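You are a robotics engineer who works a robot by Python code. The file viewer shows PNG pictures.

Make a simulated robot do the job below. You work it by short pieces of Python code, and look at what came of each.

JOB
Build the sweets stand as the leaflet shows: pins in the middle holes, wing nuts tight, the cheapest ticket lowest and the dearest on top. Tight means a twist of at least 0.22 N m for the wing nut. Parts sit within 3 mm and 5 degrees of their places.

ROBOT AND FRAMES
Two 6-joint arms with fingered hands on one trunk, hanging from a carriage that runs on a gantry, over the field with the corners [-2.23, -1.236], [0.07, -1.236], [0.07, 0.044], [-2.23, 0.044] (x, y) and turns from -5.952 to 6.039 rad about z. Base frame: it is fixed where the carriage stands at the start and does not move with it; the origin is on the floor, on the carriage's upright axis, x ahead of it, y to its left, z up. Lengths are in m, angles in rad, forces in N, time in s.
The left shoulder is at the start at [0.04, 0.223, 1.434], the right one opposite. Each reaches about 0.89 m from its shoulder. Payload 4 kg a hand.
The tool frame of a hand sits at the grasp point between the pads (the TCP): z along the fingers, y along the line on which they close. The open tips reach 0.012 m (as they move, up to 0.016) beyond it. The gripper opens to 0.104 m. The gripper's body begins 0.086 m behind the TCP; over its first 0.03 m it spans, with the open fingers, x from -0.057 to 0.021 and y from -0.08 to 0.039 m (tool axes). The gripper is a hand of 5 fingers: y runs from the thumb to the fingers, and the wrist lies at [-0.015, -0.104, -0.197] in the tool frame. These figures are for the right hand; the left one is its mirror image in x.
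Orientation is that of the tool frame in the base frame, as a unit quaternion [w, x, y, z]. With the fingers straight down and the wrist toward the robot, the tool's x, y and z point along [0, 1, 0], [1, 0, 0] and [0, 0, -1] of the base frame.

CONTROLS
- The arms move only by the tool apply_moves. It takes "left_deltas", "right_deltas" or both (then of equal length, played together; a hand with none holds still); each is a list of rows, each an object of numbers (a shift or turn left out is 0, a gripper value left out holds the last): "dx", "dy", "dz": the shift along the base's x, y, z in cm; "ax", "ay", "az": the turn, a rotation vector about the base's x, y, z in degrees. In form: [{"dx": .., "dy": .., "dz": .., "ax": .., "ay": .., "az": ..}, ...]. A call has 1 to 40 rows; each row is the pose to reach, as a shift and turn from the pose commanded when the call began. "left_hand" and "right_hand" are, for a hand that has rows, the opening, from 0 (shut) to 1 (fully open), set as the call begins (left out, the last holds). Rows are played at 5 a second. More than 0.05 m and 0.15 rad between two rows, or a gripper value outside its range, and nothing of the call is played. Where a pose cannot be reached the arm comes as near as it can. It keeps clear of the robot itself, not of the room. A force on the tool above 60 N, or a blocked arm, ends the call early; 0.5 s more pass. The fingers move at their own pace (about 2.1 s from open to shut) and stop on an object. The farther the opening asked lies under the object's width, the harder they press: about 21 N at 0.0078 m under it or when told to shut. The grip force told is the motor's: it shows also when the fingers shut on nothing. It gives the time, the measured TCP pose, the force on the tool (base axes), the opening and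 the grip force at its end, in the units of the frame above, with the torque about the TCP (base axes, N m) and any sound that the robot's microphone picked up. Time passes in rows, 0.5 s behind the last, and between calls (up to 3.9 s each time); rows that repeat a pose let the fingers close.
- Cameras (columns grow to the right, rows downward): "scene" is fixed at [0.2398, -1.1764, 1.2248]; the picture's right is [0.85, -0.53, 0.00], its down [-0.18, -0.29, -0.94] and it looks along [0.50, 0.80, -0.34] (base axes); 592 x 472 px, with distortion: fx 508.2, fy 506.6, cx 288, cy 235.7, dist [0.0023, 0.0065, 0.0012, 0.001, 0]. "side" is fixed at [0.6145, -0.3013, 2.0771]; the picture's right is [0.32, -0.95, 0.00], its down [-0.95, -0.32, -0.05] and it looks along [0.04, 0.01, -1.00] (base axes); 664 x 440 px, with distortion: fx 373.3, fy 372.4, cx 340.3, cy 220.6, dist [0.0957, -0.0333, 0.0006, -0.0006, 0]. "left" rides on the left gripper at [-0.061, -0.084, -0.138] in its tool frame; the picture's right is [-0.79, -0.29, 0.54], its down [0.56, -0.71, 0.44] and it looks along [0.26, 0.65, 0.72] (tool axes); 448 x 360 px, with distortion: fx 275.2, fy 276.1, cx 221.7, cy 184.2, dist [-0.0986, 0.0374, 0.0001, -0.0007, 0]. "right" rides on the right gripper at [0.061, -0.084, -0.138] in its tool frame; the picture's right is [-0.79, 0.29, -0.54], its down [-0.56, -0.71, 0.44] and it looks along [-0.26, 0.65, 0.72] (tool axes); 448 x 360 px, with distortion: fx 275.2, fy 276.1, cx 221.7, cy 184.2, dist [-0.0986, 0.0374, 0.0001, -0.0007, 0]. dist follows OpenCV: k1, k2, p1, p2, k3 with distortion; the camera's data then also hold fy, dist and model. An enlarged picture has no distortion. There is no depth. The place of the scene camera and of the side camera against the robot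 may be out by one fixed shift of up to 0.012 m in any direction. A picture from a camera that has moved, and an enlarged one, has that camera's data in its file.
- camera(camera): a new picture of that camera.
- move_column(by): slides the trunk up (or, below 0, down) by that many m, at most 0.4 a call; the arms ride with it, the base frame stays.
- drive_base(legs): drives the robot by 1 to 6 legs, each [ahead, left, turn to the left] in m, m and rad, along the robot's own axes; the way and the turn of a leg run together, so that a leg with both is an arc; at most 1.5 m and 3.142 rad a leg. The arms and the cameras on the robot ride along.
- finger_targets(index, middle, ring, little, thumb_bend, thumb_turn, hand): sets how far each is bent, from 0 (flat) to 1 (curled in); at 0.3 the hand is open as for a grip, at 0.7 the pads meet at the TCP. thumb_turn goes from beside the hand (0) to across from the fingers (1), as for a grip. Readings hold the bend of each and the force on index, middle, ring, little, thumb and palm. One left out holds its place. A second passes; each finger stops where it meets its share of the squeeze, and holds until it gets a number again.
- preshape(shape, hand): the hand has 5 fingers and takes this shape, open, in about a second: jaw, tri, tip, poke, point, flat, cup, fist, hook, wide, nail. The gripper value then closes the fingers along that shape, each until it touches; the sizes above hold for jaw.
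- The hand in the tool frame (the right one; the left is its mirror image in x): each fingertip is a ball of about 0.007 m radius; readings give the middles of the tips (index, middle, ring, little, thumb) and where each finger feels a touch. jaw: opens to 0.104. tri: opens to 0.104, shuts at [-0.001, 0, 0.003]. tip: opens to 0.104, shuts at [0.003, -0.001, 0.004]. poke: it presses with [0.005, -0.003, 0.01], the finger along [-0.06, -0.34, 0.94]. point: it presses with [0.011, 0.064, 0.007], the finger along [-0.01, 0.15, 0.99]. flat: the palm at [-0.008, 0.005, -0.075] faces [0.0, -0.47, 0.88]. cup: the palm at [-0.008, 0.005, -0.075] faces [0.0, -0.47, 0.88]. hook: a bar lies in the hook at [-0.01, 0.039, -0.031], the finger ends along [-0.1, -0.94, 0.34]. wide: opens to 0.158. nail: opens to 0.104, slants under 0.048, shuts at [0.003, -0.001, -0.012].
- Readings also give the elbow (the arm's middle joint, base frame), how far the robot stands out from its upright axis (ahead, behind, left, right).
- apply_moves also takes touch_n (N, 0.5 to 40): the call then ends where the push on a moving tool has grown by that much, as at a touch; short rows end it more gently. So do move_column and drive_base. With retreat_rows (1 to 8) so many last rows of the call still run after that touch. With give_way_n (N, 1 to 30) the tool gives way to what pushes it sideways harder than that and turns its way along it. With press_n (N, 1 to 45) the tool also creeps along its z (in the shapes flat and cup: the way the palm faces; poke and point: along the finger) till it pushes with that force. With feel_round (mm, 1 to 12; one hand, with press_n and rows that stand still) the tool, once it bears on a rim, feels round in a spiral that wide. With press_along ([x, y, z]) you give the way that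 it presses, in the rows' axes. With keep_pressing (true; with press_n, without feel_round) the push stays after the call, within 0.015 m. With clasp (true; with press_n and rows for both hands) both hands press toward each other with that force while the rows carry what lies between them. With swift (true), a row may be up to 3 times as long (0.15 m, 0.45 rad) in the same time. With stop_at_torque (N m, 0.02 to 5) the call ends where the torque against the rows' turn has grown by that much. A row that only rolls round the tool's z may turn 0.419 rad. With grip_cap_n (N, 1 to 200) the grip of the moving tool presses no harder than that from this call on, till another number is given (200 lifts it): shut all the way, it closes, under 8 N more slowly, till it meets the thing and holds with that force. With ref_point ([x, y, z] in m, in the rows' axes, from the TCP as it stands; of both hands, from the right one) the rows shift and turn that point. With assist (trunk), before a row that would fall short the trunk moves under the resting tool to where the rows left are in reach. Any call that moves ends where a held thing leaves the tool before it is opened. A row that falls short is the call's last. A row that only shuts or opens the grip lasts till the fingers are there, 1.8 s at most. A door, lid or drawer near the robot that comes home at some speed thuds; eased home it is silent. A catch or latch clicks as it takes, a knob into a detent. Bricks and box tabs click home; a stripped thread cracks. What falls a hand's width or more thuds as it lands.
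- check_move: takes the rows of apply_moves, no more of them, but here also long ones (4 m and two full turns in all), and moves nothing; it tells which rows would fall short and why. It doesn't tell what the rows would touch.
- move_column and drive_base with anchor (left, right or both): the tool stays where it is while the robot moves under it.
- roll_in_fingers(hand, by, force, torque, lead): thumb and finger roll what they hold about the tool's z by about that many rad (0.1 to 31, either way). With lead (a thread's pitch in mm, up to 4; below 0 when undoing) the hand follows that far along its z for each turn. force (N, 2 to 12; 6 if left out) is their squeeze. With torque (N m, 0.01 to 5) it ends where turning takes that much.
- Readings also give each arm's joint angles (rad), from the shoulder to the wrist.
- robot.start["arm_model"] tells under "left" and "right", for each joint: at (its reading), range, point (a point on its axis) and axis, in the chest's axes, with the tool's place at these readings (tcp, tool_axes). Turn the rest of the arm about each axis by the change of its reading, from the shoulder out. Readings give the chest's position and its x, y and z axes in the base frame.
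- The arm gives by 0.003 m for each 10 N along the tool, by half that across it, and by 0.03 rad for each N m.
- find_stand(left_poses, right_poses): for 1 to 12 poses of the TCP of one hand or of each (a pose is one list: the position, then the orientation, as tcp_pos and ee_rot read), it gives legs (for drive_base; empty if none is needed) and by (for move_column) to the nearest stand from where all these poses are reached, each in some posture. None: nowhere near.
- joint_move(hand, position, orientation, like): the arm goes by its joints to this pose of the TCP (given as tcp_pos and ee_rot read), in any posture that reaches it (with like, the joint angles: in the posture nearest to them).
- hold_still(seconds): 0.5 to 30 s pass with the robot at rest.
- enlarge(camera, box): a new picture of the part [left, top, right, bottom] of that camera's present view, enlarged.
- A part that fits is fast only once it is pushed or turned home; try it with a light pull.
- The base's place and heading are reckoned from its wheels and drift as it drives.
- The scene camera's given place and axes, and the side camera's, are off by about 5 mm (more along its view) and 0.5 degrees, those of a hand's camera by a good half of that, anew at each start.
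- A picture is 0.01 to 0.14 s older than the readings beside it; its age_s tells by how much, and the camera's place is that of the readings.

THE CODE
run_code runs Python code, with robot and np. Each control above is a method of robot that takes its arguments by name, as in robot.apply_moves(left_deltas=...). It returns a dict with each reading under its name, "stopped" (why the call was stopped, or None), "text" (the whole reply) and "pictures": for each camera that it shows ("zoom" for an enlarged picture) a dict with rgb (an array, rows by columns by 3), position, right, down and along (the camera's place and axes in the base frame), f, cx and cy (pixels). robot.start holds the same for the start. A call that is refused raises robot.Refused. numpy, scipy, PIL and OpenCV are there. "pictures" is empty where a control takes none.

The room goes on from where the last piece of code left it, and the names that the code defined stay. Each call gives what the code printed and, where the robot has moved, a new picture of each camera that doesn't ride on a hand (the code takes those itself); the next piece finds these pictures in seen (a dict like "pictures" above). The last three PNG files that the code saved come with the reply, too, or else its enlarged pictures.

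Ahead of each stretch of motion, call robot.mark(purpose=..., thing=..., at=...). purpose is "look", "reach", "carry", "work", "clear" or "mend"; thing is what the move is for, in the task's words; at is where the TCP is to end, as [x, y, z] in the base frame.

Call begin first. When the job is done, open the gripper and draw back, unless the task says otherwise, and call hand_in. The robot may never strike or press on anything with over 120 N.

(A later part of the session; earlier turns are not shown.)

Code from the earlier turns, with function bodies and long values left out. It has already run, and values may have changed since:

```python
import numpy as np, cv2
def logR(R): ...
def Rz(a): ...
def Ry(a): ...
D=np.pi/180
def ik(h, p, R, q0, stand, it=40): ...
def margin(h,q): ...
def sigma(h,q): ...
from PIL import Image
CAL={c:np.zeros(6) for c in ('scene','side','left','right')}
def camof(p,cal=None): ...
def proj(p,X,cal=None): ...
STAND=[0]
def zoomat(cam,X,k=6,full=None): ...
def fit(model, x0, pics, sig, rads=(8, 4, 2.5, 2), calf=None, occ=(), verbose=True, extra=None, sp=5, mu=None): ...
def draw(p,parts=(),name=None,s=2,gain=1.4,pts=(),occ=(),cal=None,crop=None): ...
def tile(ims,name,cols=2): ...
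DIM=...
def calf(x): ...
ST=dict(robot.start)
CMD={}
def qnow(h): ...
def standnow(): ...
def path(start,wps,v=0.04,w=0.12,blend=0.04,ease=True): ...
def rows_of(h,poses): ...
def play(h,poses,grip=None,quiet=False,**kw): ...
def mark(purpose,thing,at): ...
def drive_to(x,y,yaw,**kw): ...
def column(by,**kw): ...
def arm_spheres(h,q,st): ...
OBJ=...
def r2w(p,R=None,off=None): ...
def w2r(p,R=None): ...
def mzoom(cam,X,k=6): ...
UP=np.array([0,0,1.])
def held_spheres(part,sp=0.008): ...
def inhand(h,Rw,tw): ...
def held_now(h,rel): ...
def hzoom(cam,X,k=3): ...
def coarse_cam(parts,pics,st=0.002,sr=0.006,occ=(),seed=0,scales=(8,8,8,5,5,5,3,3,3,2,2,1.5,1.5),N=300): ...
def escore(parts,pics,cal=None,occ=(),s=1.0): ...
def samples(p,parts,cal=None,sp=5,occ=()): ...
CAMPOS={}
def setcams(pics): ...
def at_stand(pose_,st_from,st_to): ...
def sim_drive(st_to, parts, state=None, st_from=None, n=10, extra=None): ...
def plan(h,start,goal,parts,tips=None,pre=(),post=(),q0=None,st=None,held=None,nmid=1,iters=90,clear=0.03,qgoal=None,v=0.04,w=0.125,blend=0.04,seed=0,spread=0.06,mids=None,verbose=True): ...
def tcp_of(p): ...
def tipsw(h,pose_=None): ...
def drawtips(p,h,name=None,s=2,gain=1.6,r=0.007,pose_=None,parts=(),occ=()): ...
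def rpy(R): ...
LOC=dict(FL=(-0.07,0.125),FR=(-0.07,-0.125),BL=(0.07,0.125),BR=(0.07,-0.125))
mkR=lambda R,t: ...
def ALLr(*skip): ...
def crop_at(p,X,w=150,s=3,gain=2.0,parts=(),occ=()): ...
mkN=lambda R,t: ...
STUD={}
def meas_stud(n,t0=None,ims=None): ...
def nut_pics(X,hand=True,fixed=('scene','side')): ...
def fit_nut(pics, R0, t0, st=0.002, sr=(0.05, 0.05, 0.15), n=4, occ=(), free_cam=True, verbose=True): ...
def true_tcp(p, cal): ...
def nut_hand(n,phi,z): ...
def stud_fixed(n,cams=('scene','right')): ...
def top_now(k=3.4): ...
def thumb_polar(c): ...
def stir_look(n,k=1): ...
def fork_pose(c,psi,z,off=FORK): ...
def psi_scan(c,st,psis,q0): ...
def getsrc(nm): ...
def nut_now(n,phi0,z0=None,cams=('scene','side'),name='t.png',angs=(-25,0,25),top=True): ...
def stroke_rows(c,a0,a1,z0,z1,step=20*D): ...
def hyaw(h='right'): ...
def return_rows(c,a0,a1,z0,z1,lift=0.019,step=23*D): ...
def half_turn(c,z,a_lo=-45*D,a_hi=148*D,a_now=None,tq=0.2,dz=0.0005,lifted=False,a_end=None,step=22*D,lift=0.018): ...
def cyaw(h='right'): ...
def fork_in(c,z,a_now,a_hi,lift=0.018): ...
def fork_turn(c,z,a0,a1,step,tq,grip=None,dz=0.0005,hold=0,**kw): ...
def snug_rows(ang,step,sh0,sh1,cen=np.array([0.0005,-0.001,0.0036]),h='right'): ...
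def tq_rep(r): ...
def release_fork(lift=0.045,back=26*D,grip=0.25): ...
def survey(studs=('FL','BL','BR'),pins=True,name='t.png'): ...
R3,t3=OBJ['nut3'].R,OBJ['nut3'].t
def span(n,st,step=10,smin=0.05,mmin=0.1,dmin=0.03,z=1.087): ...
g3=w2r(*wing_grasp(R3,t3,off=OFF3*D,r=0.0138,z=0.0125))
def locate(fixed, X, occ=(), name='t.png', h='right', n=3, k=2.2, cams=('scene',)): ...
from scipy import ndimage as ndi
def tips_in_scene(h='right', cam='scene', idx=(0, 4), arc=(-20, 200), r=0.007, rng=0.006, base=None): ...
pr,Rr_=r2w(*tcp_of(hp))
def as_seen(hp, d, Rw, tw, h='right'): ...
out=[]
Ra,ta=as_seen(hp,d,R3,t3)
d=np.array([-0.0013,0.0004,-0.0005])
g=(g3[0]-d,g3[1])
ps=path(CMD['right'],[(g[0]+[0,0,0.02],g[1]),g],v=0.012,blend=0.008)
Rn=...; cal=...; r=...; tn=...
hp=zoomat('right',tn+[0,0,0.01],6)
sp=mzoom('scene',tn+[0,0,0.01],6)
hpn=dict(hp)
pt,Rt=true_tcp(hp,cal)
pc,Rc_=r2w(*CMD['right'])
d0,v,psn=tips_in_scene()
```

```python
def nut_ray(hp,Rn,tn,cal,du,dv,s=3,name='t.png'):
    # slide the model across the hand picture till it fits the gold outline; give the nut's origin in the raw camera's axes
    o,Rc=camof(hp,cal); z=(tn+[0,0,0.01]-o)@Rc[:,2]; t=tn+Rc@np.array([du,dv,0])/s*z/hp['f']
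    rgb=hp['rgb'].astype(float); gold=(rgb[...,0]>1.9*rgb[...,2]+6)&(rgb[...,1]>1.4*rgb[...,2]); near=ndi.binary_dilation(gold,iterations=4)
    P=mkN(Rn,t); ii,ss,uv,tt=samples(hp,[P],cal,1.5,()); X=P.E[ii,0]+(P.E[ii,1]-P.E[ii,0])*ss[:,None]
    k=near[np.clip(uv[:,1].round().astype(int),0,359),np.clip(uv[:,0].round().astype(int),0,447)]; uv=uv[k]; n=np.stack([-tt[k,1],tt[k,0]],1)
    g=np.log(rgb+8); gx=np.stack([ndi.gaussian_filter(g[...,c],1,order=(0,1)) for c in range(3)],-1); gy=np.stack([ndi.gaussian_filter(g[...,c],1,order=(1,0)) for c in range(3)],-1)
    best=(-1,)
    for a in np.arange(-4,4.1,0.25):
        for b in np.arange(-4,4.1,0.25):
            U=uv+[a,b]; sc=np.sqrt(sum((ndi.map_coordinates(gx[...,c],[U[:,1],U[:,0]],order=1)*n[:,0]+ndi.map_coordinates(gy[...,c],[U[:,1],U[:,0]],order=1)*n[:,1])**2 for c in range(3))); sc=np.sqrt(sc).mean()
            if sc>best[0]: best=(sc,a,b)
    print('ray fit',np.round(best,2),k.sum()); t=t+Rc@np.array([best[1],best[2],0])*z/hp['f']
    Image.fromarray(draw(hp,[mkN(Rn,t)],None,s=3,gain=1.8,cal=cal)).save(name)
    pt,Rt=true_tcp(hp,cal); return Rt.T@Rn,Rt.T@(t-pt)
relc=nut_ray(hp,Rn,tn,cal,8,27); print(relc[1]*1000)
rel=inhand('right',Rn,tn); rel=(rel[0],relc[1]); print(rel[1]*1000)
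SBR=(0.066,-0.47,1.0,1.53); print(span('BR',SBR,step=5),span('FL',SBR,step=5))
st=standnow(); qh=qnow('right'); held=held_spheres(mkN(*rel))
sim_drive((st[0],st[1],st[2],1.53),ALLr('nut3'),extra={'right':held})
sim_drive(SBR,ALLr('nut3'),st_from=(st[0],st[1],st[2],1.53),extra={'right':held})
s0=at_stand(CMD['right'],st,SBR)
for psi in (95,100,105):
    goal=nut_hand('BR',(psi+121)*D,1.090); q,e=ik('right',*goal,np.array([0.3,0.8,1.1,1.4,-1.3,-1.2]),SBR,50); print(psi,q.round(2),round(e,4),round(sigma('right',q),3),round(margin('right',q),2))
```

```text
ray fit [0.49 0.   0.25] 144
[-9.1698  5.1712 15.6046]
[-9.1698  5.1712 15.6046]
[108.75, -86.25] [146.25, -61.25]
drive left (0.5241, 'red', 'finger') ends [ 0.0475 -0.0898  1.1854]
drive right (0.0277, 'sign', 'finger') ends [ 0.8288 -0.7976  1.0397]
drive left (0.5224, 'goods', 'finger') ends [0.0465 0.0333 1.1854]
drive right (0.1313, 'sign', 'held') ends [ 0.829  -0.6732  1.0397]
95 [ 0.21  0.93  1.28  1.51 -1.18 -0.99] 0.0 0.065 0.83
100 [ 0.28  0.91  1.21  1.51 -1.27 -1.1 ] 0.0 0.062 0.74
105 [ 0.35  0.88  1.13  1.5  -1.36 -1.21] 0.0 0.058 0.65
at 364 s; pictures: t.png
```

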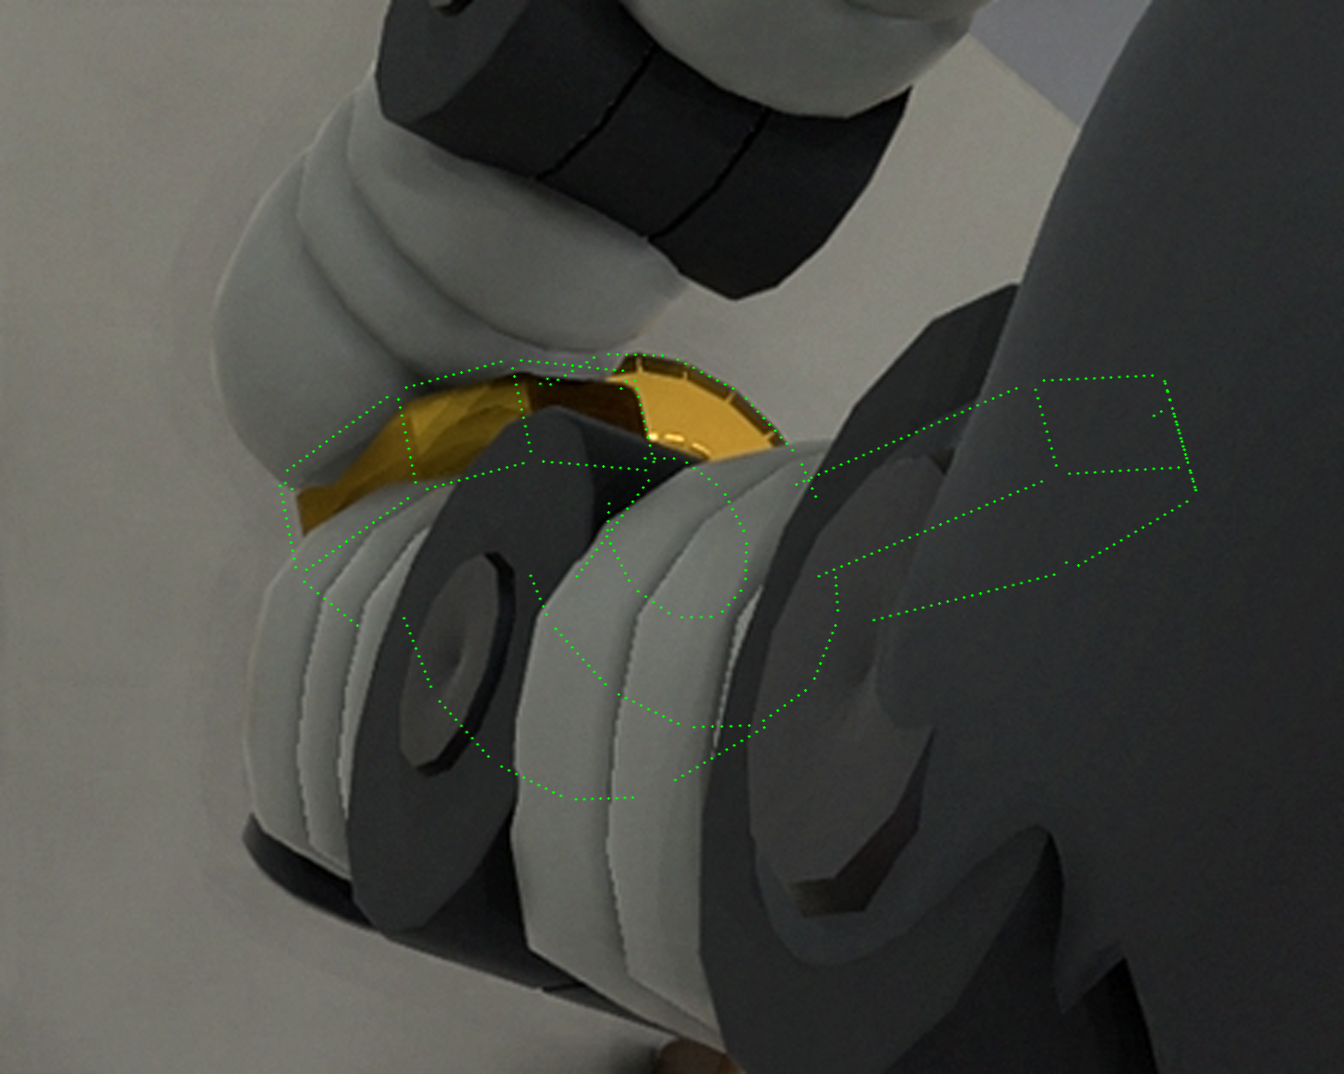

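```python
def view_clear(X,q,st,cam='scene',h='right'):
    o=np.array(seen[cam]['position']); S=arm_spheres(h,q,st); v=X-o; L=np.linalg.norm(v); v=v/L
    a=np.clip((S[:,:3]-o)@v,0,L); return (np.linalg.norm(S[:,:3]-o-a[:,None]*v,axis=1)-S[:,3]).min()
q=np.array([0.3,0.8,1.1,1.4,-1.3,-1.2])
for psi in range(105,-90,-15):
    goal=nut_hand('BR',(psi+121)*D,1.090); q,e=ik('right',*goal,q,SBR,50); print(psi,q.round(2),round(e,4),round(sigma('right',q),3),round(margin('right',q),2),round(view_clear(STUD['BR'],q,SBR),3))
r=column(1.53-st[3])
r=drive_to(*SBR[:3]); CAL['off%d'%STAND[0]]=np.array([0.003,-0.005,0.002])
print(ST['right_finger forces'],ST['right_fingertips'][0],ST['right_fingertips'][4])
st=standnow(); print(span('BR',st,step=5),span('FL',st,step=5))
Rh,th=held_now('right',rel)
pics=nut_pics(th+[0,0,0.01],hand=False)
for p in pics: p['sph'][:,3]-=0.002
R1,t1,_=fit_nut(pics[:1],Rh,th,n=4,st=0.003,sr=(0.02,0.02,0.03)); print((t1-th)*1000,rpy(Rh))
tile([crop_at(p,t1+[0,0,0.01],w=400,s=3,gain=2,parts=[mkN(R1,t1)]) for p in pics],'t.png',cols=2)
```

```text
105 [ 0.35  0.88  1.13  1.5  -1.36 -1.21] 0.0 0.058 0.65 0.144
90 [ 0.15  0.95  1.35  1.48 -1.09 -0.87] 0.0 0.067 0.92 0.139
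75 [ 0.    0.98  1.52  1.3  -0.88 -0.46] 0.0 0.071 1.0 0.133
60 [-0.07  0.94  1.62  0.95 -0.8  -0.  ] 0.0 0.074 0.89 0.118
45 [-0.08  0.85  1.67  0.61 -0.87  0.39] 0.0 0.085 0.84 0.102
30 [-0.03  0.74  1.68  0.32 -1.01  0.67] 0.0 0.096 0.83 0.097
15 [ 0.05  0.62  1.65  0.09 -1.17  0.88] 0.0 0.105 0.84 0.106
0 [ 0.14  0.51  1.58 -0.1  -1.32  1.05] 0.0001 0.112 0.69 0.125
-15 [ 0.25  0.43  1.47 -0.25 -1.45  1.22] 0.0 0.114 0.56 0.145
-30 [ 0.36  0.37  1.33 -0.37 -1.57  1.4 ] 0.0 0.112 0.44 0.163
-45 [ 0.47  0.34  1.16 -0.43 -1.67  1.59] 0.0 0.102 0.33 0.179
-60 [ 0.6   0.32  0.95 -0.45 -1.76  1.8 ] 0.0 0.084 0.25 0.193
-75 [ 0.76  0.32  0.69 -0.42 -1.81  2.03] 0.0 0.058 0.2 0.203
stand [ 0.066  -0.5935  0.9982  1.5289] None
stand [ 0.0651 -0.4695  1.0031  1.5294] [0.0603, -0.4718, 1.004] None
[8.4, 0.1, 0.1, 0.0, 8.4, 0.1] [0.0053, 0.0044, 0.0037] [0.0, -0.0079, 0.0033]
[108.75, -86.25] [146.25, -61.25]
103 [ 0.8249 -0.6816  1.0227] [ 4.37 -1.8  37.83]
107 [ 0.8253 -0.681   1.0225] [ 4.18 -1.82 39.09]
108 [ 0.8248 -0.6813  1.0227] [ 4.18 -1.77 39.07]
108 [ 0.825  -0.6812  1.0226] [ 4.12 -1.85 39.06]
[ 0.5933  0.6048 -0.882 ] [ 4.45 -1.85 38.64]
at 369 s; pictures: scene, side, t.png
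```

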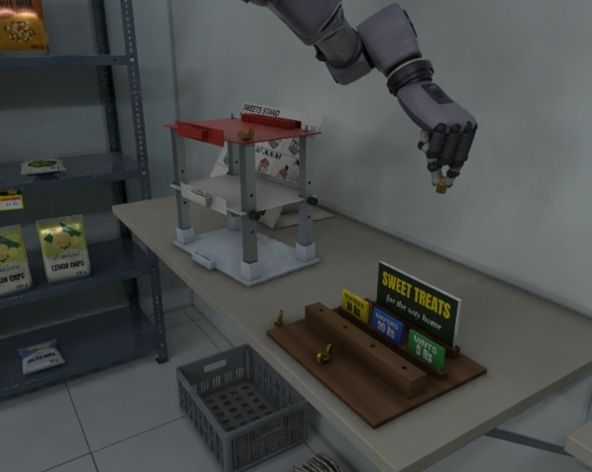

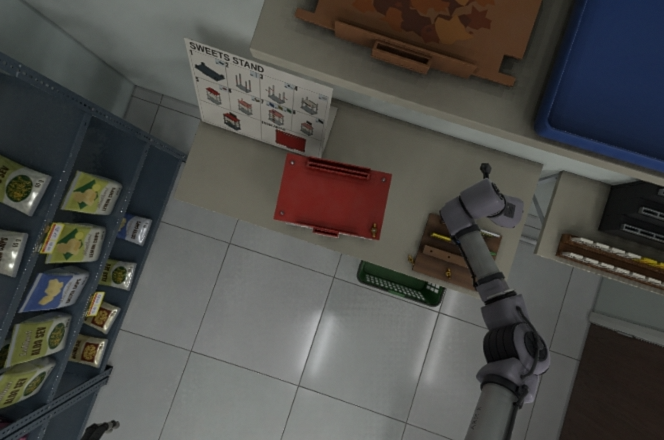

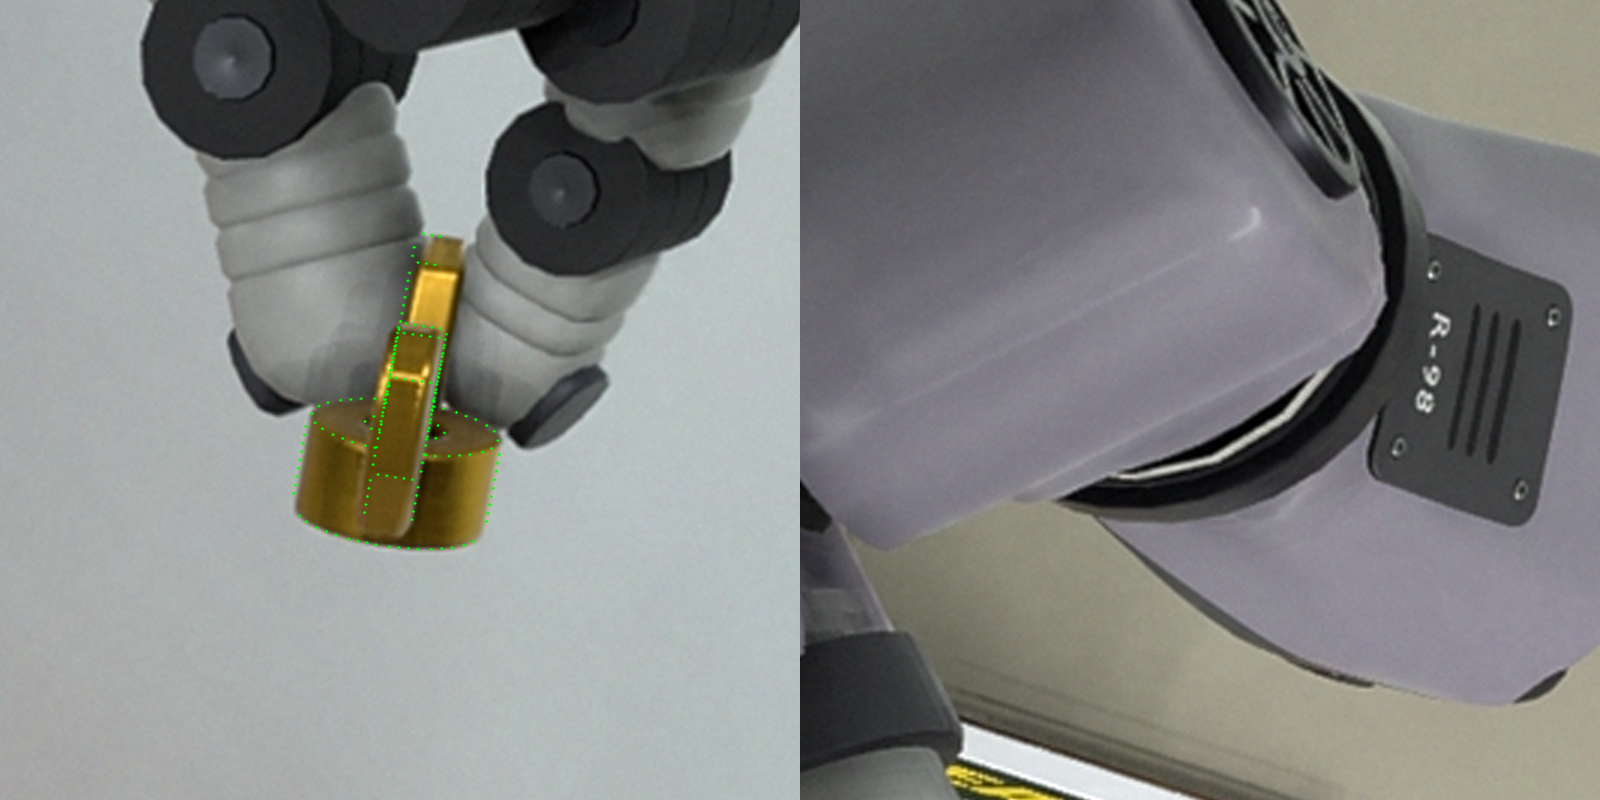

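```python
PH=(98+121)*D
goal=nut_hand('BR',PH,1.0822+0.012); qg,e=ik('right',*goal,np.array([0.3,0.8,1.1,1.4,-1.3,-1.2]),st,50)
a=CMD['right']; 
def ymid(a,b,s,yaw_a,yaw_b,dz=0):
    p=a[0]*(1-s)+b[0]*s+[0,0,dz]; R=Rz((yaw_b-yaw_a)*s)@a[1]; return p,R
m1=ymid(a,goal,0.45,-82*D,98*D,0.055); m2=ymid(a,goal,0.8,-82*D,98*D,0.045); m2=(m2[0]*0.4+(goal[0]+[0,0,0.04])*0.6,m2[1])
ps,qe=plan('right',a,goal,ALLr('nut3'),held=held,qgoal=qg,mids=[m1,m2],post=[(goal[0]+[0,0,0.018],goal[1])],iters=60,v=0.04,w=0.14,spread=0.03)
cm=robot.check_move(right_deltas=rows_of('right',ps)); print(cm['text'][:100])
r=play('right',ps)
def seat_look(n,PHI=None,name='t.png',k=3,nrep=3):
    pc,Rc_=r2w(*CMD['right']); Rh,th=Rc_@rel[0],pc+Rc_@rel[1]
    sp=mzoom('scene',th+[0,0,0.004],6); sp['sph'][:,3]-=0.002; hp=hzoom('right',STUD[n]+[0,0,0.0],1.6); CAMPOS.clear(); setcams([sp,hp])
    R1,t1,_=fit_nut([sp],Rh,th,n=3,st=0.002,sr=(0.015,0.015,0.02),verbose=False,occ=[OBJ['red']])
    fixed=[stud_fixed(n),OBJ['red']]; res=[]
    for s in range(nrep):
        c1=coarse_cam(fixed,[hp],st=0.003,sr=0.002,occ=[mkN(R1,t1)],seed=s,N=250)
        x={'right'+str(i):c1[i] for i in range(6)}; sig={'right'+str(i):(0.002 if i<3 else 0.004) for i in range(6)}
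        x=fit(lambda x:fixed,x,[hp],sig,rads=(3,2,1.5),calf=calf,occ=[mkN(R1,t1)],sp=4,verbose=False); cal=calf(x)
        pt,Rt=true_tcp(hp,cal); t2=pt+Rt@rel[1]; o2=camof(hp,cal)[0]; o1=camof(sp)[0]
        v1=(t1-o1)/np.linalg.norm(t1-o1); v2=(t2-o2)/np.linalg.norm(t2-o2); l=np.linalg.lstsq(np.stack([v1,-v2],1),t2-t1,rcond=None)[0]
        tx=t1+v1*l[0]; miss=np.linalg.norm(tx-t2-v2*l[1]); sc=escore(fixed,[hp],cal,[mkN(R1,t1)]); res.append((sc,tx,cal))
        print(round(sc),'hand cam nut',((t2-STUD[n])*1000).round(2),'both',((tx-STUD[n])*1000).round(2),'miss %.2f along hand ray %.2f'%(miss*1000,l[1]*1000),'rot',np.degrees(logR(Rt@Rc_.T)).round(2))
    sc,tx,cal=max(res,key=lambda a:a[0]); print('scene nut',((t1-STUD[n])*1000).round(2),rpy(R1),'expected',rpy(Rh))
    tile([crop_at(sp,tx+[0,0,0.002],w=360,s=3,gain=2,parts=[mkN(R1,tx),stud_fixed(n)],occ=[OBJ['red']]),draw(hp,fixed+[mkN(R1,tx)],None,s=2,gain=1.8,cal=cal)[:720,88:808]],name,cols=2)
    return R1,tx
Rn,tn=seat_look('BR')
```

```text
plan cost 1.03 rows 26 qual 0.056 dq 0.17 tight 15 (0.026687371330185408, 'red', 'tip') min 0.0134 q [ 0.24  0.93  1.25  1.53 -1.23 -1.05] mid [array([ 0.793, -0.514,  1.027]), array([ 0.795, -0.365,  1.121])]
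right hand would fall short: row 26 (row 26: the arm is stretched; short by 0.006 m and 2.618 rad; a
t=374.2 right p [ 0.7963 -0.3656  1.1105] err mm [ 1.2 -0.8  1. ] deg [0.22 0.11 0.28] F [-0.2, -0.2, 0.0] T [-0.01, -0.02, -0.01] w 0.0 g 8.0 ff [8.4, 0.0, 0.0, 0.0, 8.5, 0.1] q [ 0.24  0.94  1.25  1.54 -1.23 -1.05] chest z 1.5294 stopped None
    {'right_touch': [[0.0038, 0.0005, 0.0037], None, None, None, [0.0017, -0.0026, 0.0036]], "right joints allow a turn about the tool's z of": [3.665, -0.698]}
105 hand cam nut [ 1.12 -0.07 14.21] both [ 1.93  2.37 11.35] miss 0.33 along hand ray 3.83 rot [0.21 0.13 0.09]
105 hand cam nut [ 1.29  0.23 13.58] both [ 1.82  2.21 11.38] miss 0.38 along hand ray 2.98 rot [0.26 0.13 0.07]
103 hand cam nut [ 1.49  0.54 13.01] both [ 1.75  2.1  11.39] miss 0.46 along hand ray 2.22 rot [0.22 0.15 0.06]
scene nut [ 0.15 -0.22 11.76] [   0.25   -0.17 -141.8 ] expected [   0.    0. -141.]
at 374 s; pictures: scene, side, t.png
```

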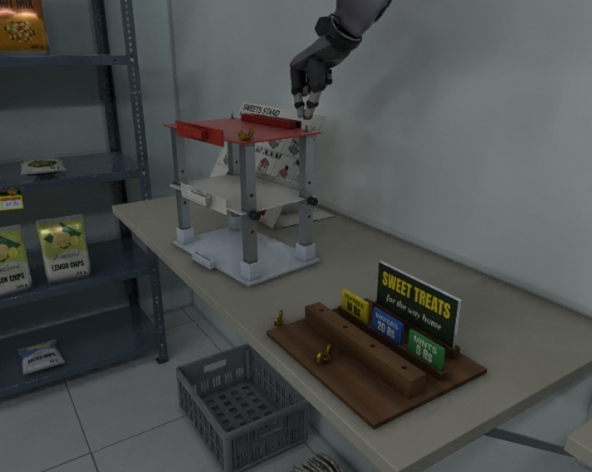

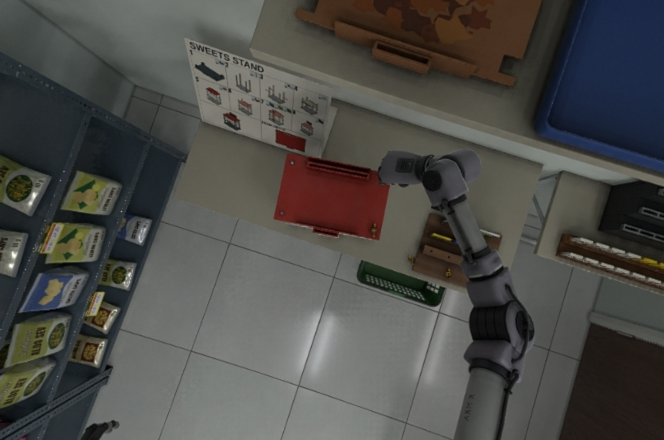

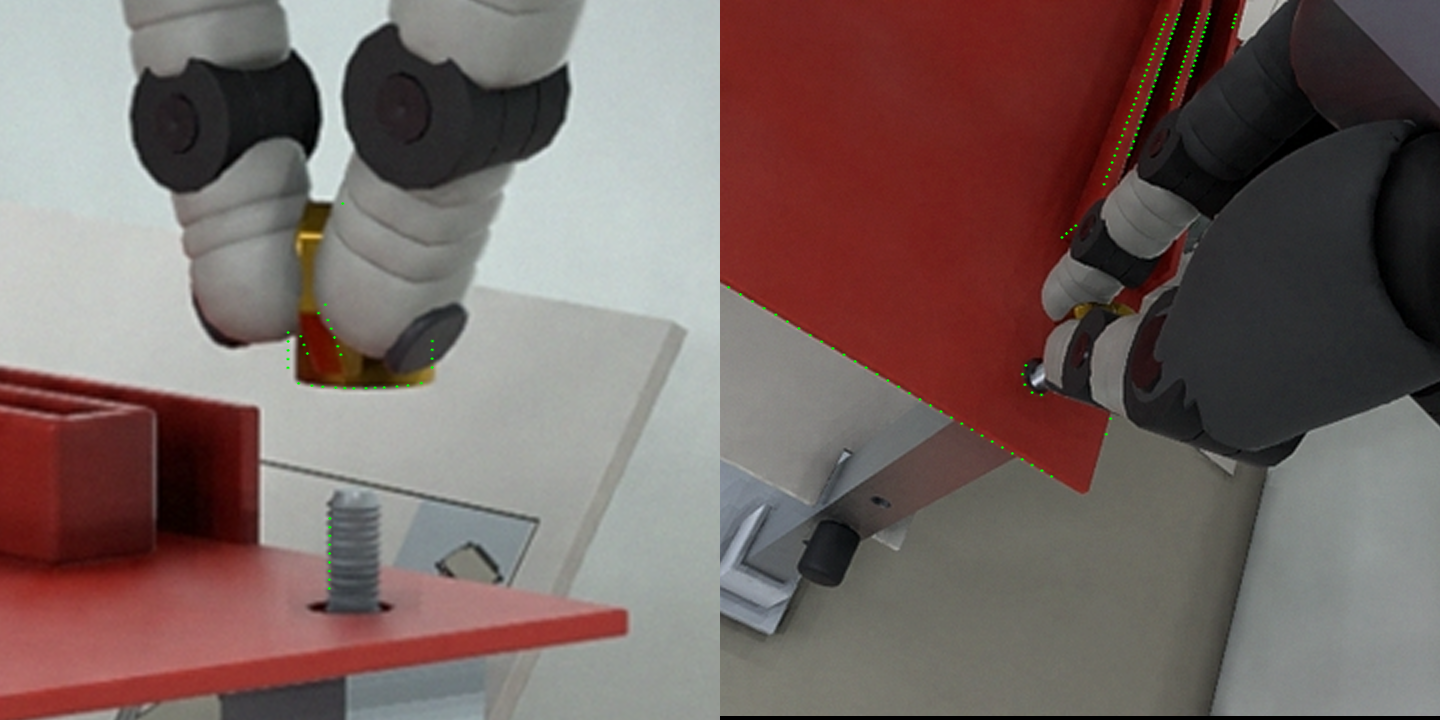

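```python
def hub_scene(n,t_guess,cam='scene'):
    # sideways and upward place of the hub against the stud, from their outlines in the scene picture
    p=zoomat(cam,t_guess,6); o,Rc=camof(p); v=STUD[n]-o; v[2]=0; v/=np.linalg.norm(v); e=np.cross(v,UP)
    xs=np.arange(-0.016,0.016,0.00005); zs=np.arange(-0.011,0.030,0.00005)
    X=STUD[n]+xs[None,:,None]*e+zs[::-1,None,None]*UP; uv=proj(p,X.reshape(-1,3)).reshape(len(zs),len(xs),2).astype(np.float32)
    im=cv2.remap(p['rgb'],uv[...,0],uv[...,1],cv2.INTER_CUBIC); return im,xs,zs[::-1],e,v
im,xs,zs,e_,v_=hub_scene('BR',tn)
def edges_at(im,xs,zs,z0,z1):
    k=(zs>z0)&(zs<z1); pr=im[k].astype(float).mean(0); g=np.linalg.norm(ndi.gaussian_filter1d(pr,3,axis=0,order=1),axis=1)
    pk=[i for i in range(1,len(g)-1) if g[i]>g[i-1] and g[i]>=g[i+1] and g[i]>0.25*g.max()]
    return [(round(xs[i]*1000,2),round(g[i],1)) for i in pk]
print('hub',edges_at(im,xs,zs,0.0128,0.0138)); print('stud',edges_at(im,xs,zs,-0.007,-0.002))
hp=hzoom('right',STUD['BR']+[0,0,0.0],2.4); hp['sph'][:,3]-=0.005; CAMPOS.clear(); setcams([hp]); n='BR'
fixed=[stud_fixed(n),OBJ['red']]
for s in range(3):
    c1=coarse_cam(fixed,[hp],st=0.003,sr=0.001,occ=[mkN(Rn,tn)],seed=s,N=250)
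    x={'right'+str(i):c1[i] for i in range(6)}; sig={'right'+str(i):(0.002 if i<3 else 0.003) for i in range(6)}
    x=fit(lambda x:fixed,x,[hp],sig,rads=(3,2,1.5),calf=calf,occ=[mkN(Rn,tn)],sp=4,verbose=False); cal=calf(x)
    pt,Rt=true_tcp(hp,cal); t2=pt+Rt@rel[1]; o2=camof(hp,cal)[0]; v2=(t2-o2)/np.linalg.norm(t2-o2); t3_=t2+v2*(STUD[n][2]+0.0114-t2[2])/v2[2]
    print(round(escore(fixed,[hp],cal,[mkN(Rn,tn)])),((t2-STUD[n])*1000).round(2),'at z',((t3_-STUD[n])*1000).round(2),'lat %.2f depth %.2f'%((t3_-STUD[n])@e_*1000,(t3_-STUD[n])@v_*1000),v2.round(2))
im2=cv2.resize(np.clip(im*1.8,0,255).astype(np.uint8),(560,720))
Image.fromarray(np.hstack([im2,draw(hp,fixed,None,s=2,gain=1.8,cal=cal)[:720]])).save('t.png')
```

```text
hub [(np.float64(-6.55), np.float64(10.4)), (np.float64(0.45), np.float64(3.1)), (np.float64(8.15), np.float64(6.0))]
stud [(np.float64(-10.25), np.float64(8.2)), (np.float64(-2.95), np.float64(5.5)), (np.float64(2.3), np.float64(2.8))]
58 [ 0.42 -0.98 16.02] at z [ 2.14  2.59 11.4 ] lat 0.29 depth 3.35 [ 0.28  0.59 -0.76]
58 [ 0.53 -0.85 15.81] at z [ 2.17  2.56 11.4 ] lat 0.34 depth 3.34 [ 0.28  0.59 -0.76]
58 [ 0.49 -0.91 15.9 ] at z [ 2.16  2.57 11.4 ] lat 0.32 depth 3.34 [ 0.28  0.59 -0.76]
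Traceback (most recent call last):
  File "code202", line 22, in <module>
    Image.fromarray(np.hstack([im2,draw(hp,fixed,None,s=2,gain=1.8,cal=cal)[:720]])).save('t.png')
                    ~~~~~~~~~^^^^^^^^^^^^^^^^^^^^^^^^^^^^^^^^^^^^^^^^^^^^^^^^^^^^^^
ValueError: all the input array dimensions except for the concatenation axis must match exactly, but along dimension 0, the array at index 0 has size 720 and the array at index 1 has size 716
at 374 s; pictures: 894_zoom.png, 896_zoom.png
```

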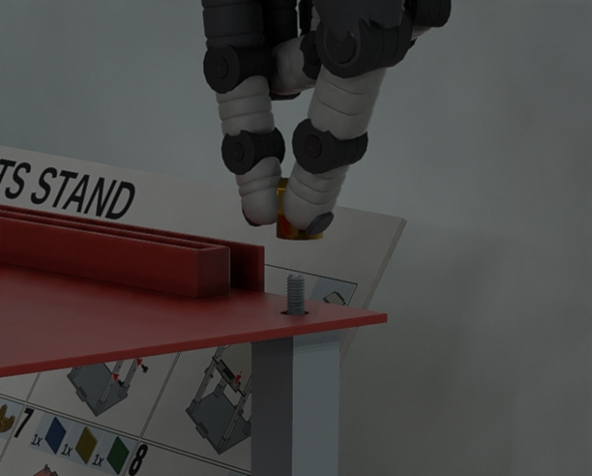

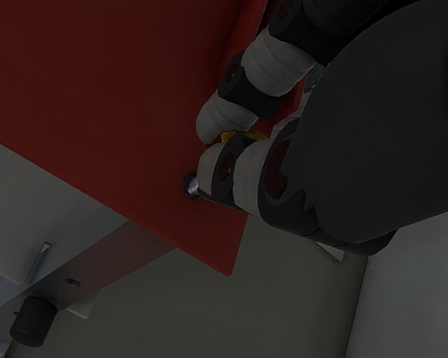

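```python
def shift(dw,n=1,h='right'):
    p,R=r2w(*CMD[h]); return [w2r(p+np.array(dw)*(k+1)/n,R) for k in range(n)]
def seat_check(n,zexp,name='t.png',nrep=2):
    im,xs,zs,e_,v_=hub_scene(n,STUD[n]+[0,0,0.006])
    # lower edge of the hub
    k=(np.abs(xs)>0.004)&(np.abs(xs)<0.006); pr=im[:,k].astype(float).mean(1); g=np.linalg.norm(ndi.gaussian_filter1d(pr,3,axis=0,order=1),axis=1); m=np.abs(zs-(zexp-0.0008))<0.002
    zb=zs[m][g[m].argmax()]+0.0008
    print('hub bottom %.2f'%(zb*1000),'hub',[(float(a),float(b)) for a,b in edges_at(im,xs,zs,zb+0.0008,zb+0.002)],'stud',[(float(a),float(b)) for a,b in edges_at(im,xs,zs,-0.008,min(-0.002,zb-0.002))] if zb>-0.005 else None)
    hp=hzoom('right',STUD[n],2.4); hp['sph'][:,3]-=0.005; CAMPOS.clear(); setcams([hp]); fixed=[stud_fixed(n),OBJ['red']]
    pc,Rc_=r2w(*CMD['right']); occ=[mkN(Rc_@rel[0],STUD[n]+[0,0,zb])]; out=[]
    for s in range(nrep):
        c1=coarse_cam(fixed,[hp],st=0.003,sr=0.001,occ=occ,seed=s,N=250)
        x={'right'+str(i):c1[i] for i in range(6)}; sig={'right'+str(i):(0.002 if i<3 else 0.003) for i in range(6)}
        x=fit(lambda x:fixed,x,[hp],sig,rads=(3,2,1.5),calf=calf,occ=occ,sp=4,verbose=False); cal=calf(x)
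        pt,Rt=true_tcp(hp,cal); t2=pt+Rt@rel[1]; o2=camof(hp,cal)[0]; v2=(t2-o2)/np.linalg.norm(t2-o2); t3_=t2+v2*(STUD[n][2]+zb-t2[2])/v2[2]
        print(round(escore(fixed,[hp],cal,occ)),((t2-STUD[n])*1000).round(2),'lat %.2f depth %.2f'%((t3_-STUD[n])@e_*1000,(t3_-STUD[n])@v_*1000))
    im2=cv2.resize(np.clip(im*2.0,0,255).astype(np.uint8),(550,704))
    Image.fromarray(np.hstack([im2,draw(hp,fixed+occ,None,s=2,gain=1.8,cal=cal)[:704]])).save(name); return e_,v_,zb
d=-0.00113*e_-0.003*v_
p,R=r2w(*CMD['right'])
r=play('right',[w2r(p+d*0.6+[0,0,-0.003],R),w2r(p+d+[0,0,-0.007],R),w2r(p+d+[0,0,-0.009],R)])
e_,v_,zb=seat_check('BR',0.0024)
```

```text
t=375.2 right p [ 0.7928 -0.3668  1.1004] err mm [ 0.3 -0.2 -0.1] deg [0.21 0.22 0.28] F [-1.2, 0.3, 0.3] T [-0.04, 0.02, -0.03] w 0.0 g 8.1 ff [8.4, 0.0, 0.0, 0.1, 8.4, 0.1] q [ 0.23  0.93  1.24  1.53 -1.22 -1.07] chest z 1.5294 stopped None
    {'right_touch': [[0.0038, 0.0008, 0.0035], None, None, None, [0.0024, -0.0034, 0.0038]], "right joints allow a turn about the tool's z of": [3.665, -0.698]}
hub bottom 2.35 hub [(-10.25, 10.0), (-7.8, 11.0), (-0.85, 3.7), (6.9, 4.8)] stud [(-10.25, 6.8), (-2.95, 6.0), (2.4, 4.4)]
34 [-1.24 -2.05  7.12] lat -0.48 depth 1.65
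35 [-1.13 -1.74  6.55] lat -0.49 depth 1.48
at 375 s; pictures: scene, side, t.png
```

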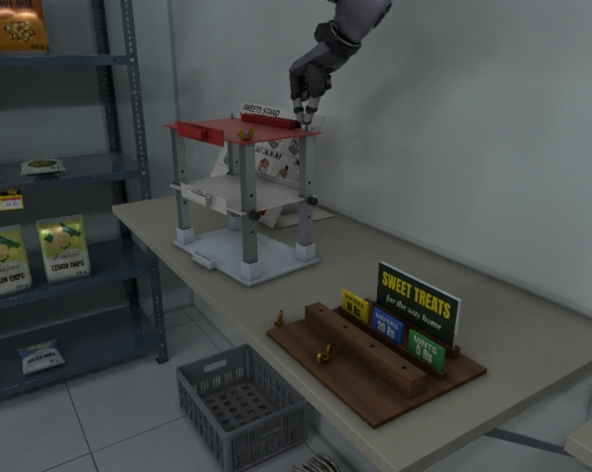

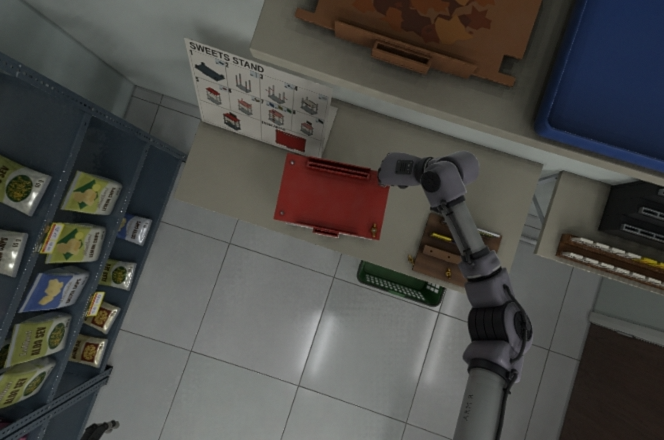

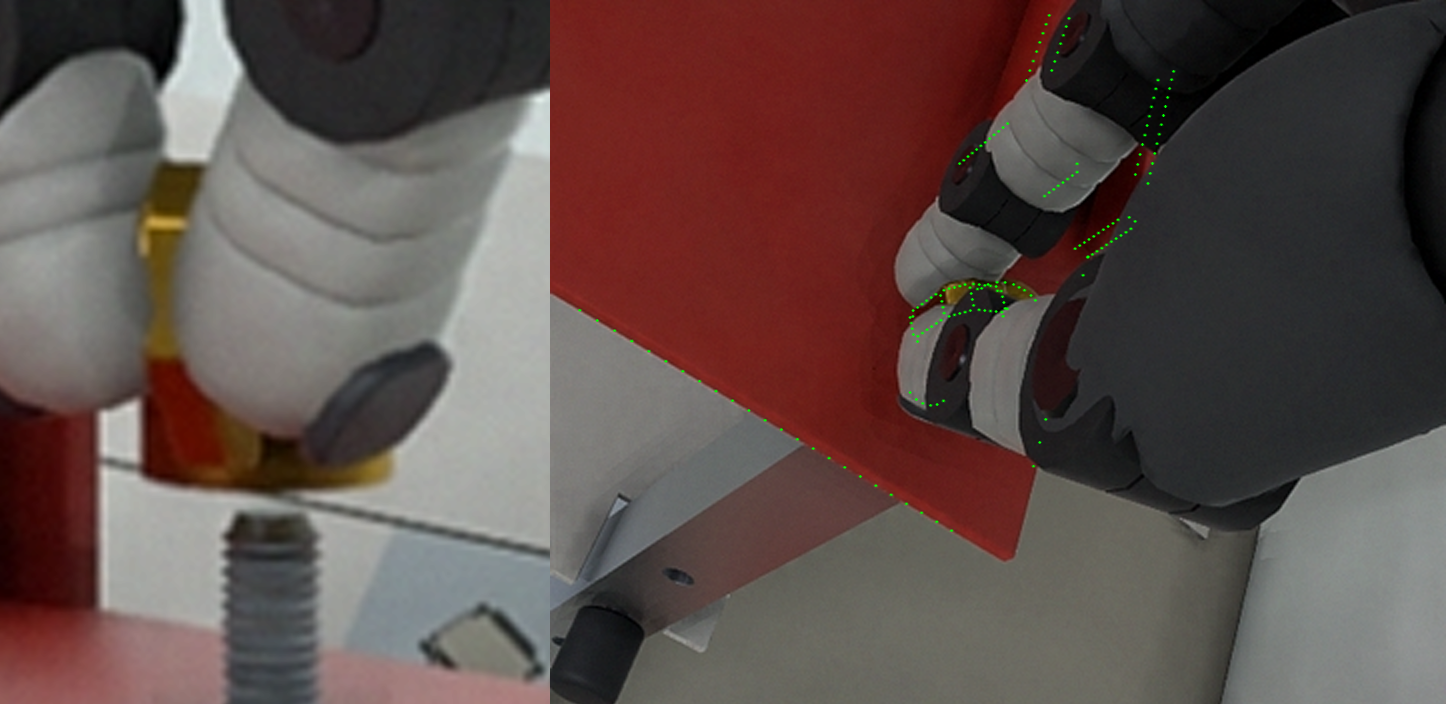

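```python
Rr,tr=top_now(); OBJ['red']=mkR(Rr,tr)
def depth_by_corner(n,zb,name='t.png',k=5):
    P=OBJ['red']; sx,sy=np.sign(LOC[n]); C=P.t+P.R@np.array([sx*DIM['rx'],sy*DIM['ry'],0])
    hp=zoomat('right',C+[0,0,0.002]-P.R@np.array([sx,sy,0])*0.006,k); CAMPOS.clear(); setcams([hp])
    pc,Rc_=r2w(*CMD['right']); pr,Rr_=r2w(*tcp_of(hp)); Rn_=Rc_@rel[0]
    ex,ey=-sx*P.R[:,0],-sy*P.R[:,1]; up=UP*DIM['rt']; o=camof(hp)[0]; E=[]
    for e1,e2,L in ((ex,ey,0.03),(ey,ex,0.014)):
        E.append((C+up,C+up+e1*L))
        if (o-C)@e2<0: E.append((C,C+e1*L))
    g=np.log(hp['rgb'].astype(float)+8); gx=np.stack([ndi.gaussian_filter(g[...,c],1,order=(0,1)) for c in range(3)],-1); gy=np.stack([ndi.gaussian_filter(g[...,c],1,order=(1,0)) for c in range(3)],-1)
    X=np.concatenate([a+(b-a)*np.linspace(0.05,1,15)[:,None] for a,b in E]); T=np.concatenate([np.tile((b-a)/np.linalg.norm(b-a),(15,1)) for a,b in E])
    best=(-1,); Q=Rr_@Rc_.T*0+np.eye(3)
    def seenX(X,dx,dy):
        pt=STUD[n]+np.array([dx,dy,zb])-Rr_@rel[1]; return X-pt+pr
    for dx in np.arange(-0.004,0.00401,0.0001):
        for dy in np.arange(-0.004,0.00401,0.0001):
            Y=seenX(X,dx,dy); U=proj(hp,Y)
            if best[0]<0: t=proj(hp,Y+T*0.001)-U; t/=np.linalg.norm(t,axis=1,keepdims=True); nn=np.stack([-t[:,1],t[:,0]],1)
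            sc=np.sqrt(np.sqrt(sum((ndi.map_coordinates(gx[...,c],[U[:,1],U[:,0]],order=1)*nn[:,0]+ndi.map_coordinates(gy[...,c],[U[:,1],U[:,0]],order=1)*nn[:,1])**2 for c in range(3)))).mean()
            if sc>best[0]: best=(sc,dx,dy)
    d=np.array([best[1],best[2],0]); print('corner fit',round(best[0],2),(d*1000).round(2),'lat %.2f depth %.2f'%(d@e_*1000,d@v_*1000))
    im=cv2.resize(np.clip(hp['rgb']*2.0,0,255).astype(np.uint8),None,fx=3,fy=3,interpolation=cv2.INTER_CUBIC)
    for u in proj(hp,seenX(X,best[1],best[2])): cv2.circle(im,tuple(((u+0.5)*3).astype(int).tolist()),1,(0,255,0),-1)
    Image.fromarray(im).save(name); return d
d=depth_by_corner('BR',zb)
ims=[]; t=meas_stud('BR',STUD['BR'],ims); print((t-STUD['BR'])*1000)
```

```text
shelf off (base frame) mm [ 0.2726 -0.2173] z 1.0684 rpy [-0.    0.   -0.77]
corner fit 0.44 [ 0.3 -0.2  0. ] lat 0.36 depth 0.00
[-0.305   0.2011 -0.2577]
at 375 s; pictures: t.png
```

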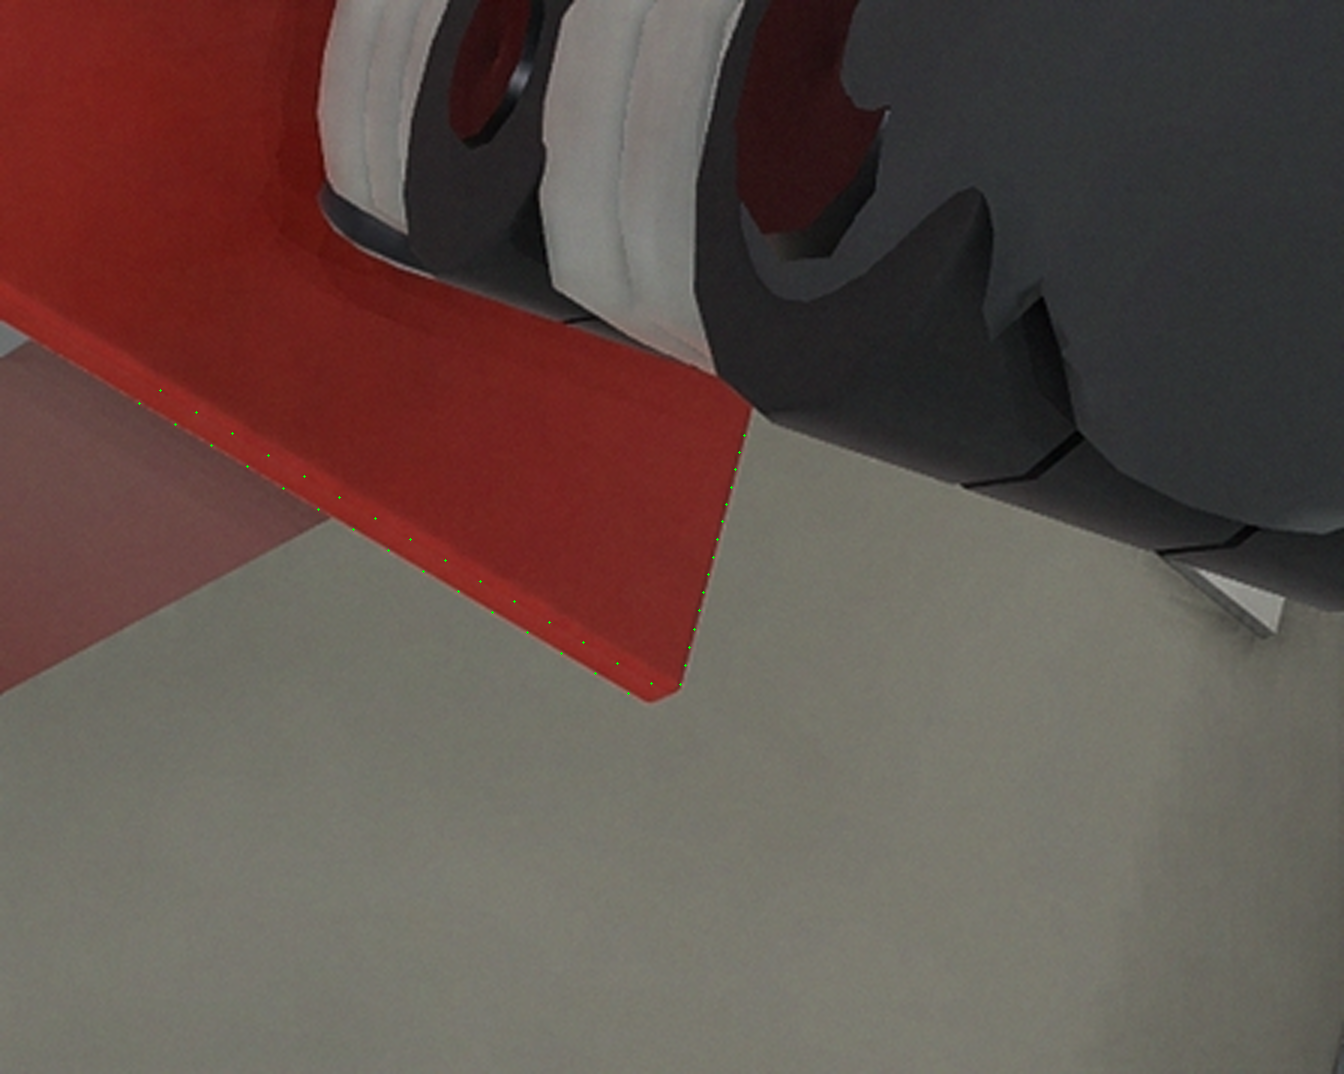

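```python
r=play('right',shift(0.00015*e_+np.array([0,0,-0.0048]),3))
def hub_z(n,zexp,name='t.png'):
    im,xs,zs,e_,v_=hub_scene(n,STUD[n]+[0,0,0.004])
    k=(np.abs(xs)>0.004)&(np.abs(xs)<0.006); pr=im[:,k].astype(float).mean(1); g=np.linalg.norm(ndi.gaussian_filter1d(pr,3,axis=0,order=1),axis=1); m=np.abs(zs-(zexp-0.0008))<0.003
    zb=zs[m][g[m].argmax()]+0.0008
    print('hub bottom %.2f'%(zb*1000),'hub',[(float(a),float(b)) for a,b in edges_at(im,xs,zs,zb+0.0008,zb+0.002)])
    Image.fromarray(np.clip(im*2.0,0,255).astype(np.uint8)).save(name); return zb
zb=hub_z('BR',-0.0015)
```

```text
t=376.1 right p [ 0.792  -0.3683  1.0967] err mm [-0.6 -1.6  1. ] deg [0.21 0.22 0.28] F [-0.1, -1.0, 1.0] T [0.02, -0.03, 0.02] w 0.0 g 7.8 ff [8.8, 0.0, 0.0, 0.0, 8.6, 0.0] q [ 0.23  0.92  1.23  1.53 -1.22 -1.08] chest z 1.5294 stopped None
    {'right_touch': [[0.0039, 0.0005, 0.004], None, None, None, [0.0028, -0.0036, 0.0034]], "right joints allow a turn about the tool's z of": [3.665, -0.524]}
hub bottom -1.35 hub [(-10.3, 10.6), (-7.4, 11.2), (8.8, 5.5)]
at 376 s; pictures: scene, side, t.png
```

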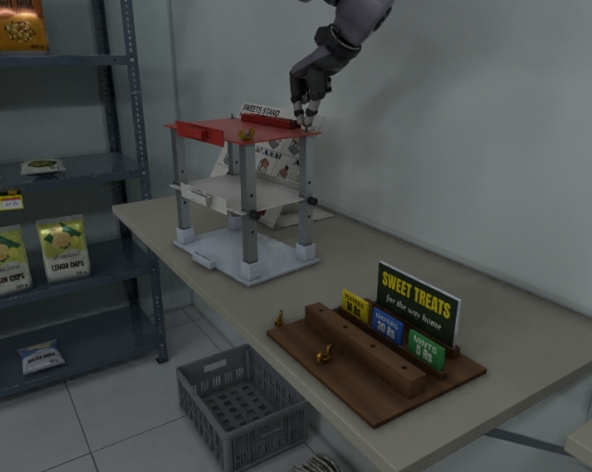

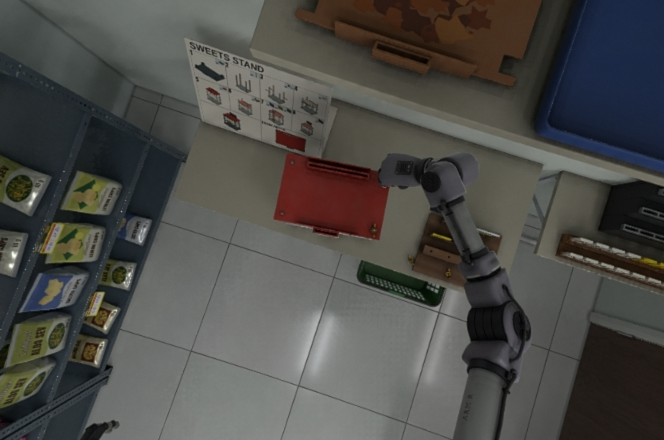

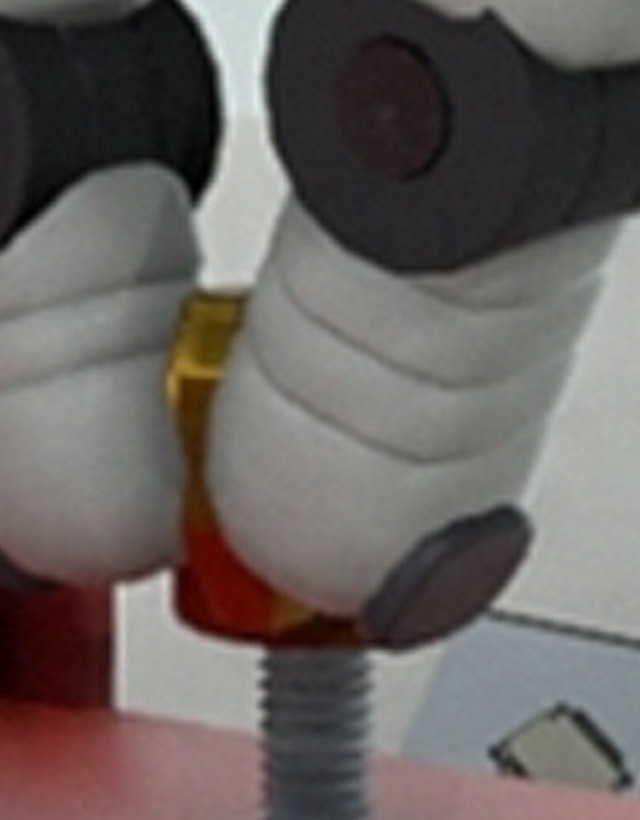

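```python
pc,Rc_=r2w(*CMD['right']); Rh=Rc_@rel[0]
hp=zoomat('right',STUD['BR']+[0,0,0.008],6); sp=zoomat('scene',STUD['BR']+[0,0,0.004],6); CAMPOS.clear(); setcams([hp,sp])
pr,Rr_=r2w(*tcp_of(hp))
piv=np.array([0.0138,0,0.0125])
ims=[]
for a in (0,6,10,14):
    Q=Ry(a*D); relQ=(rel[0]@Q,rel[1]+rel[0]@(piv-Q@piv))
    im1=draw(hp,[mkN(Rr_@relQ[0],pr+Rr_@relQ[1])],None,s=2,gain=1.8)[130:480,150:650]
    t0=STUD['BR']+np.array([-0.0003,0.0002,-0.0028]); t1=t0+Rh@(piv-Q@piv)
    im2=crop_at(sp,STUD['BR']+[0,0,0.008],w=250,s=4,gain=2,parts=[mkN(Rh@Q,t1)])
    ims.append(np.vstack([im1,im2])); print(a,((t1-STUD['BR'])*1000).round(2))
Image.fromarray(np.hstack(ims)).save('t.png')
```

```text
0 [-0.3  0.2 -2.8]
6 [ 0.66  0.97 -1.29]
10 [ 1.22  1.43 -0.21]
14 [1.73 1.85 0.91]
at 376 s; pictures: t.png
```

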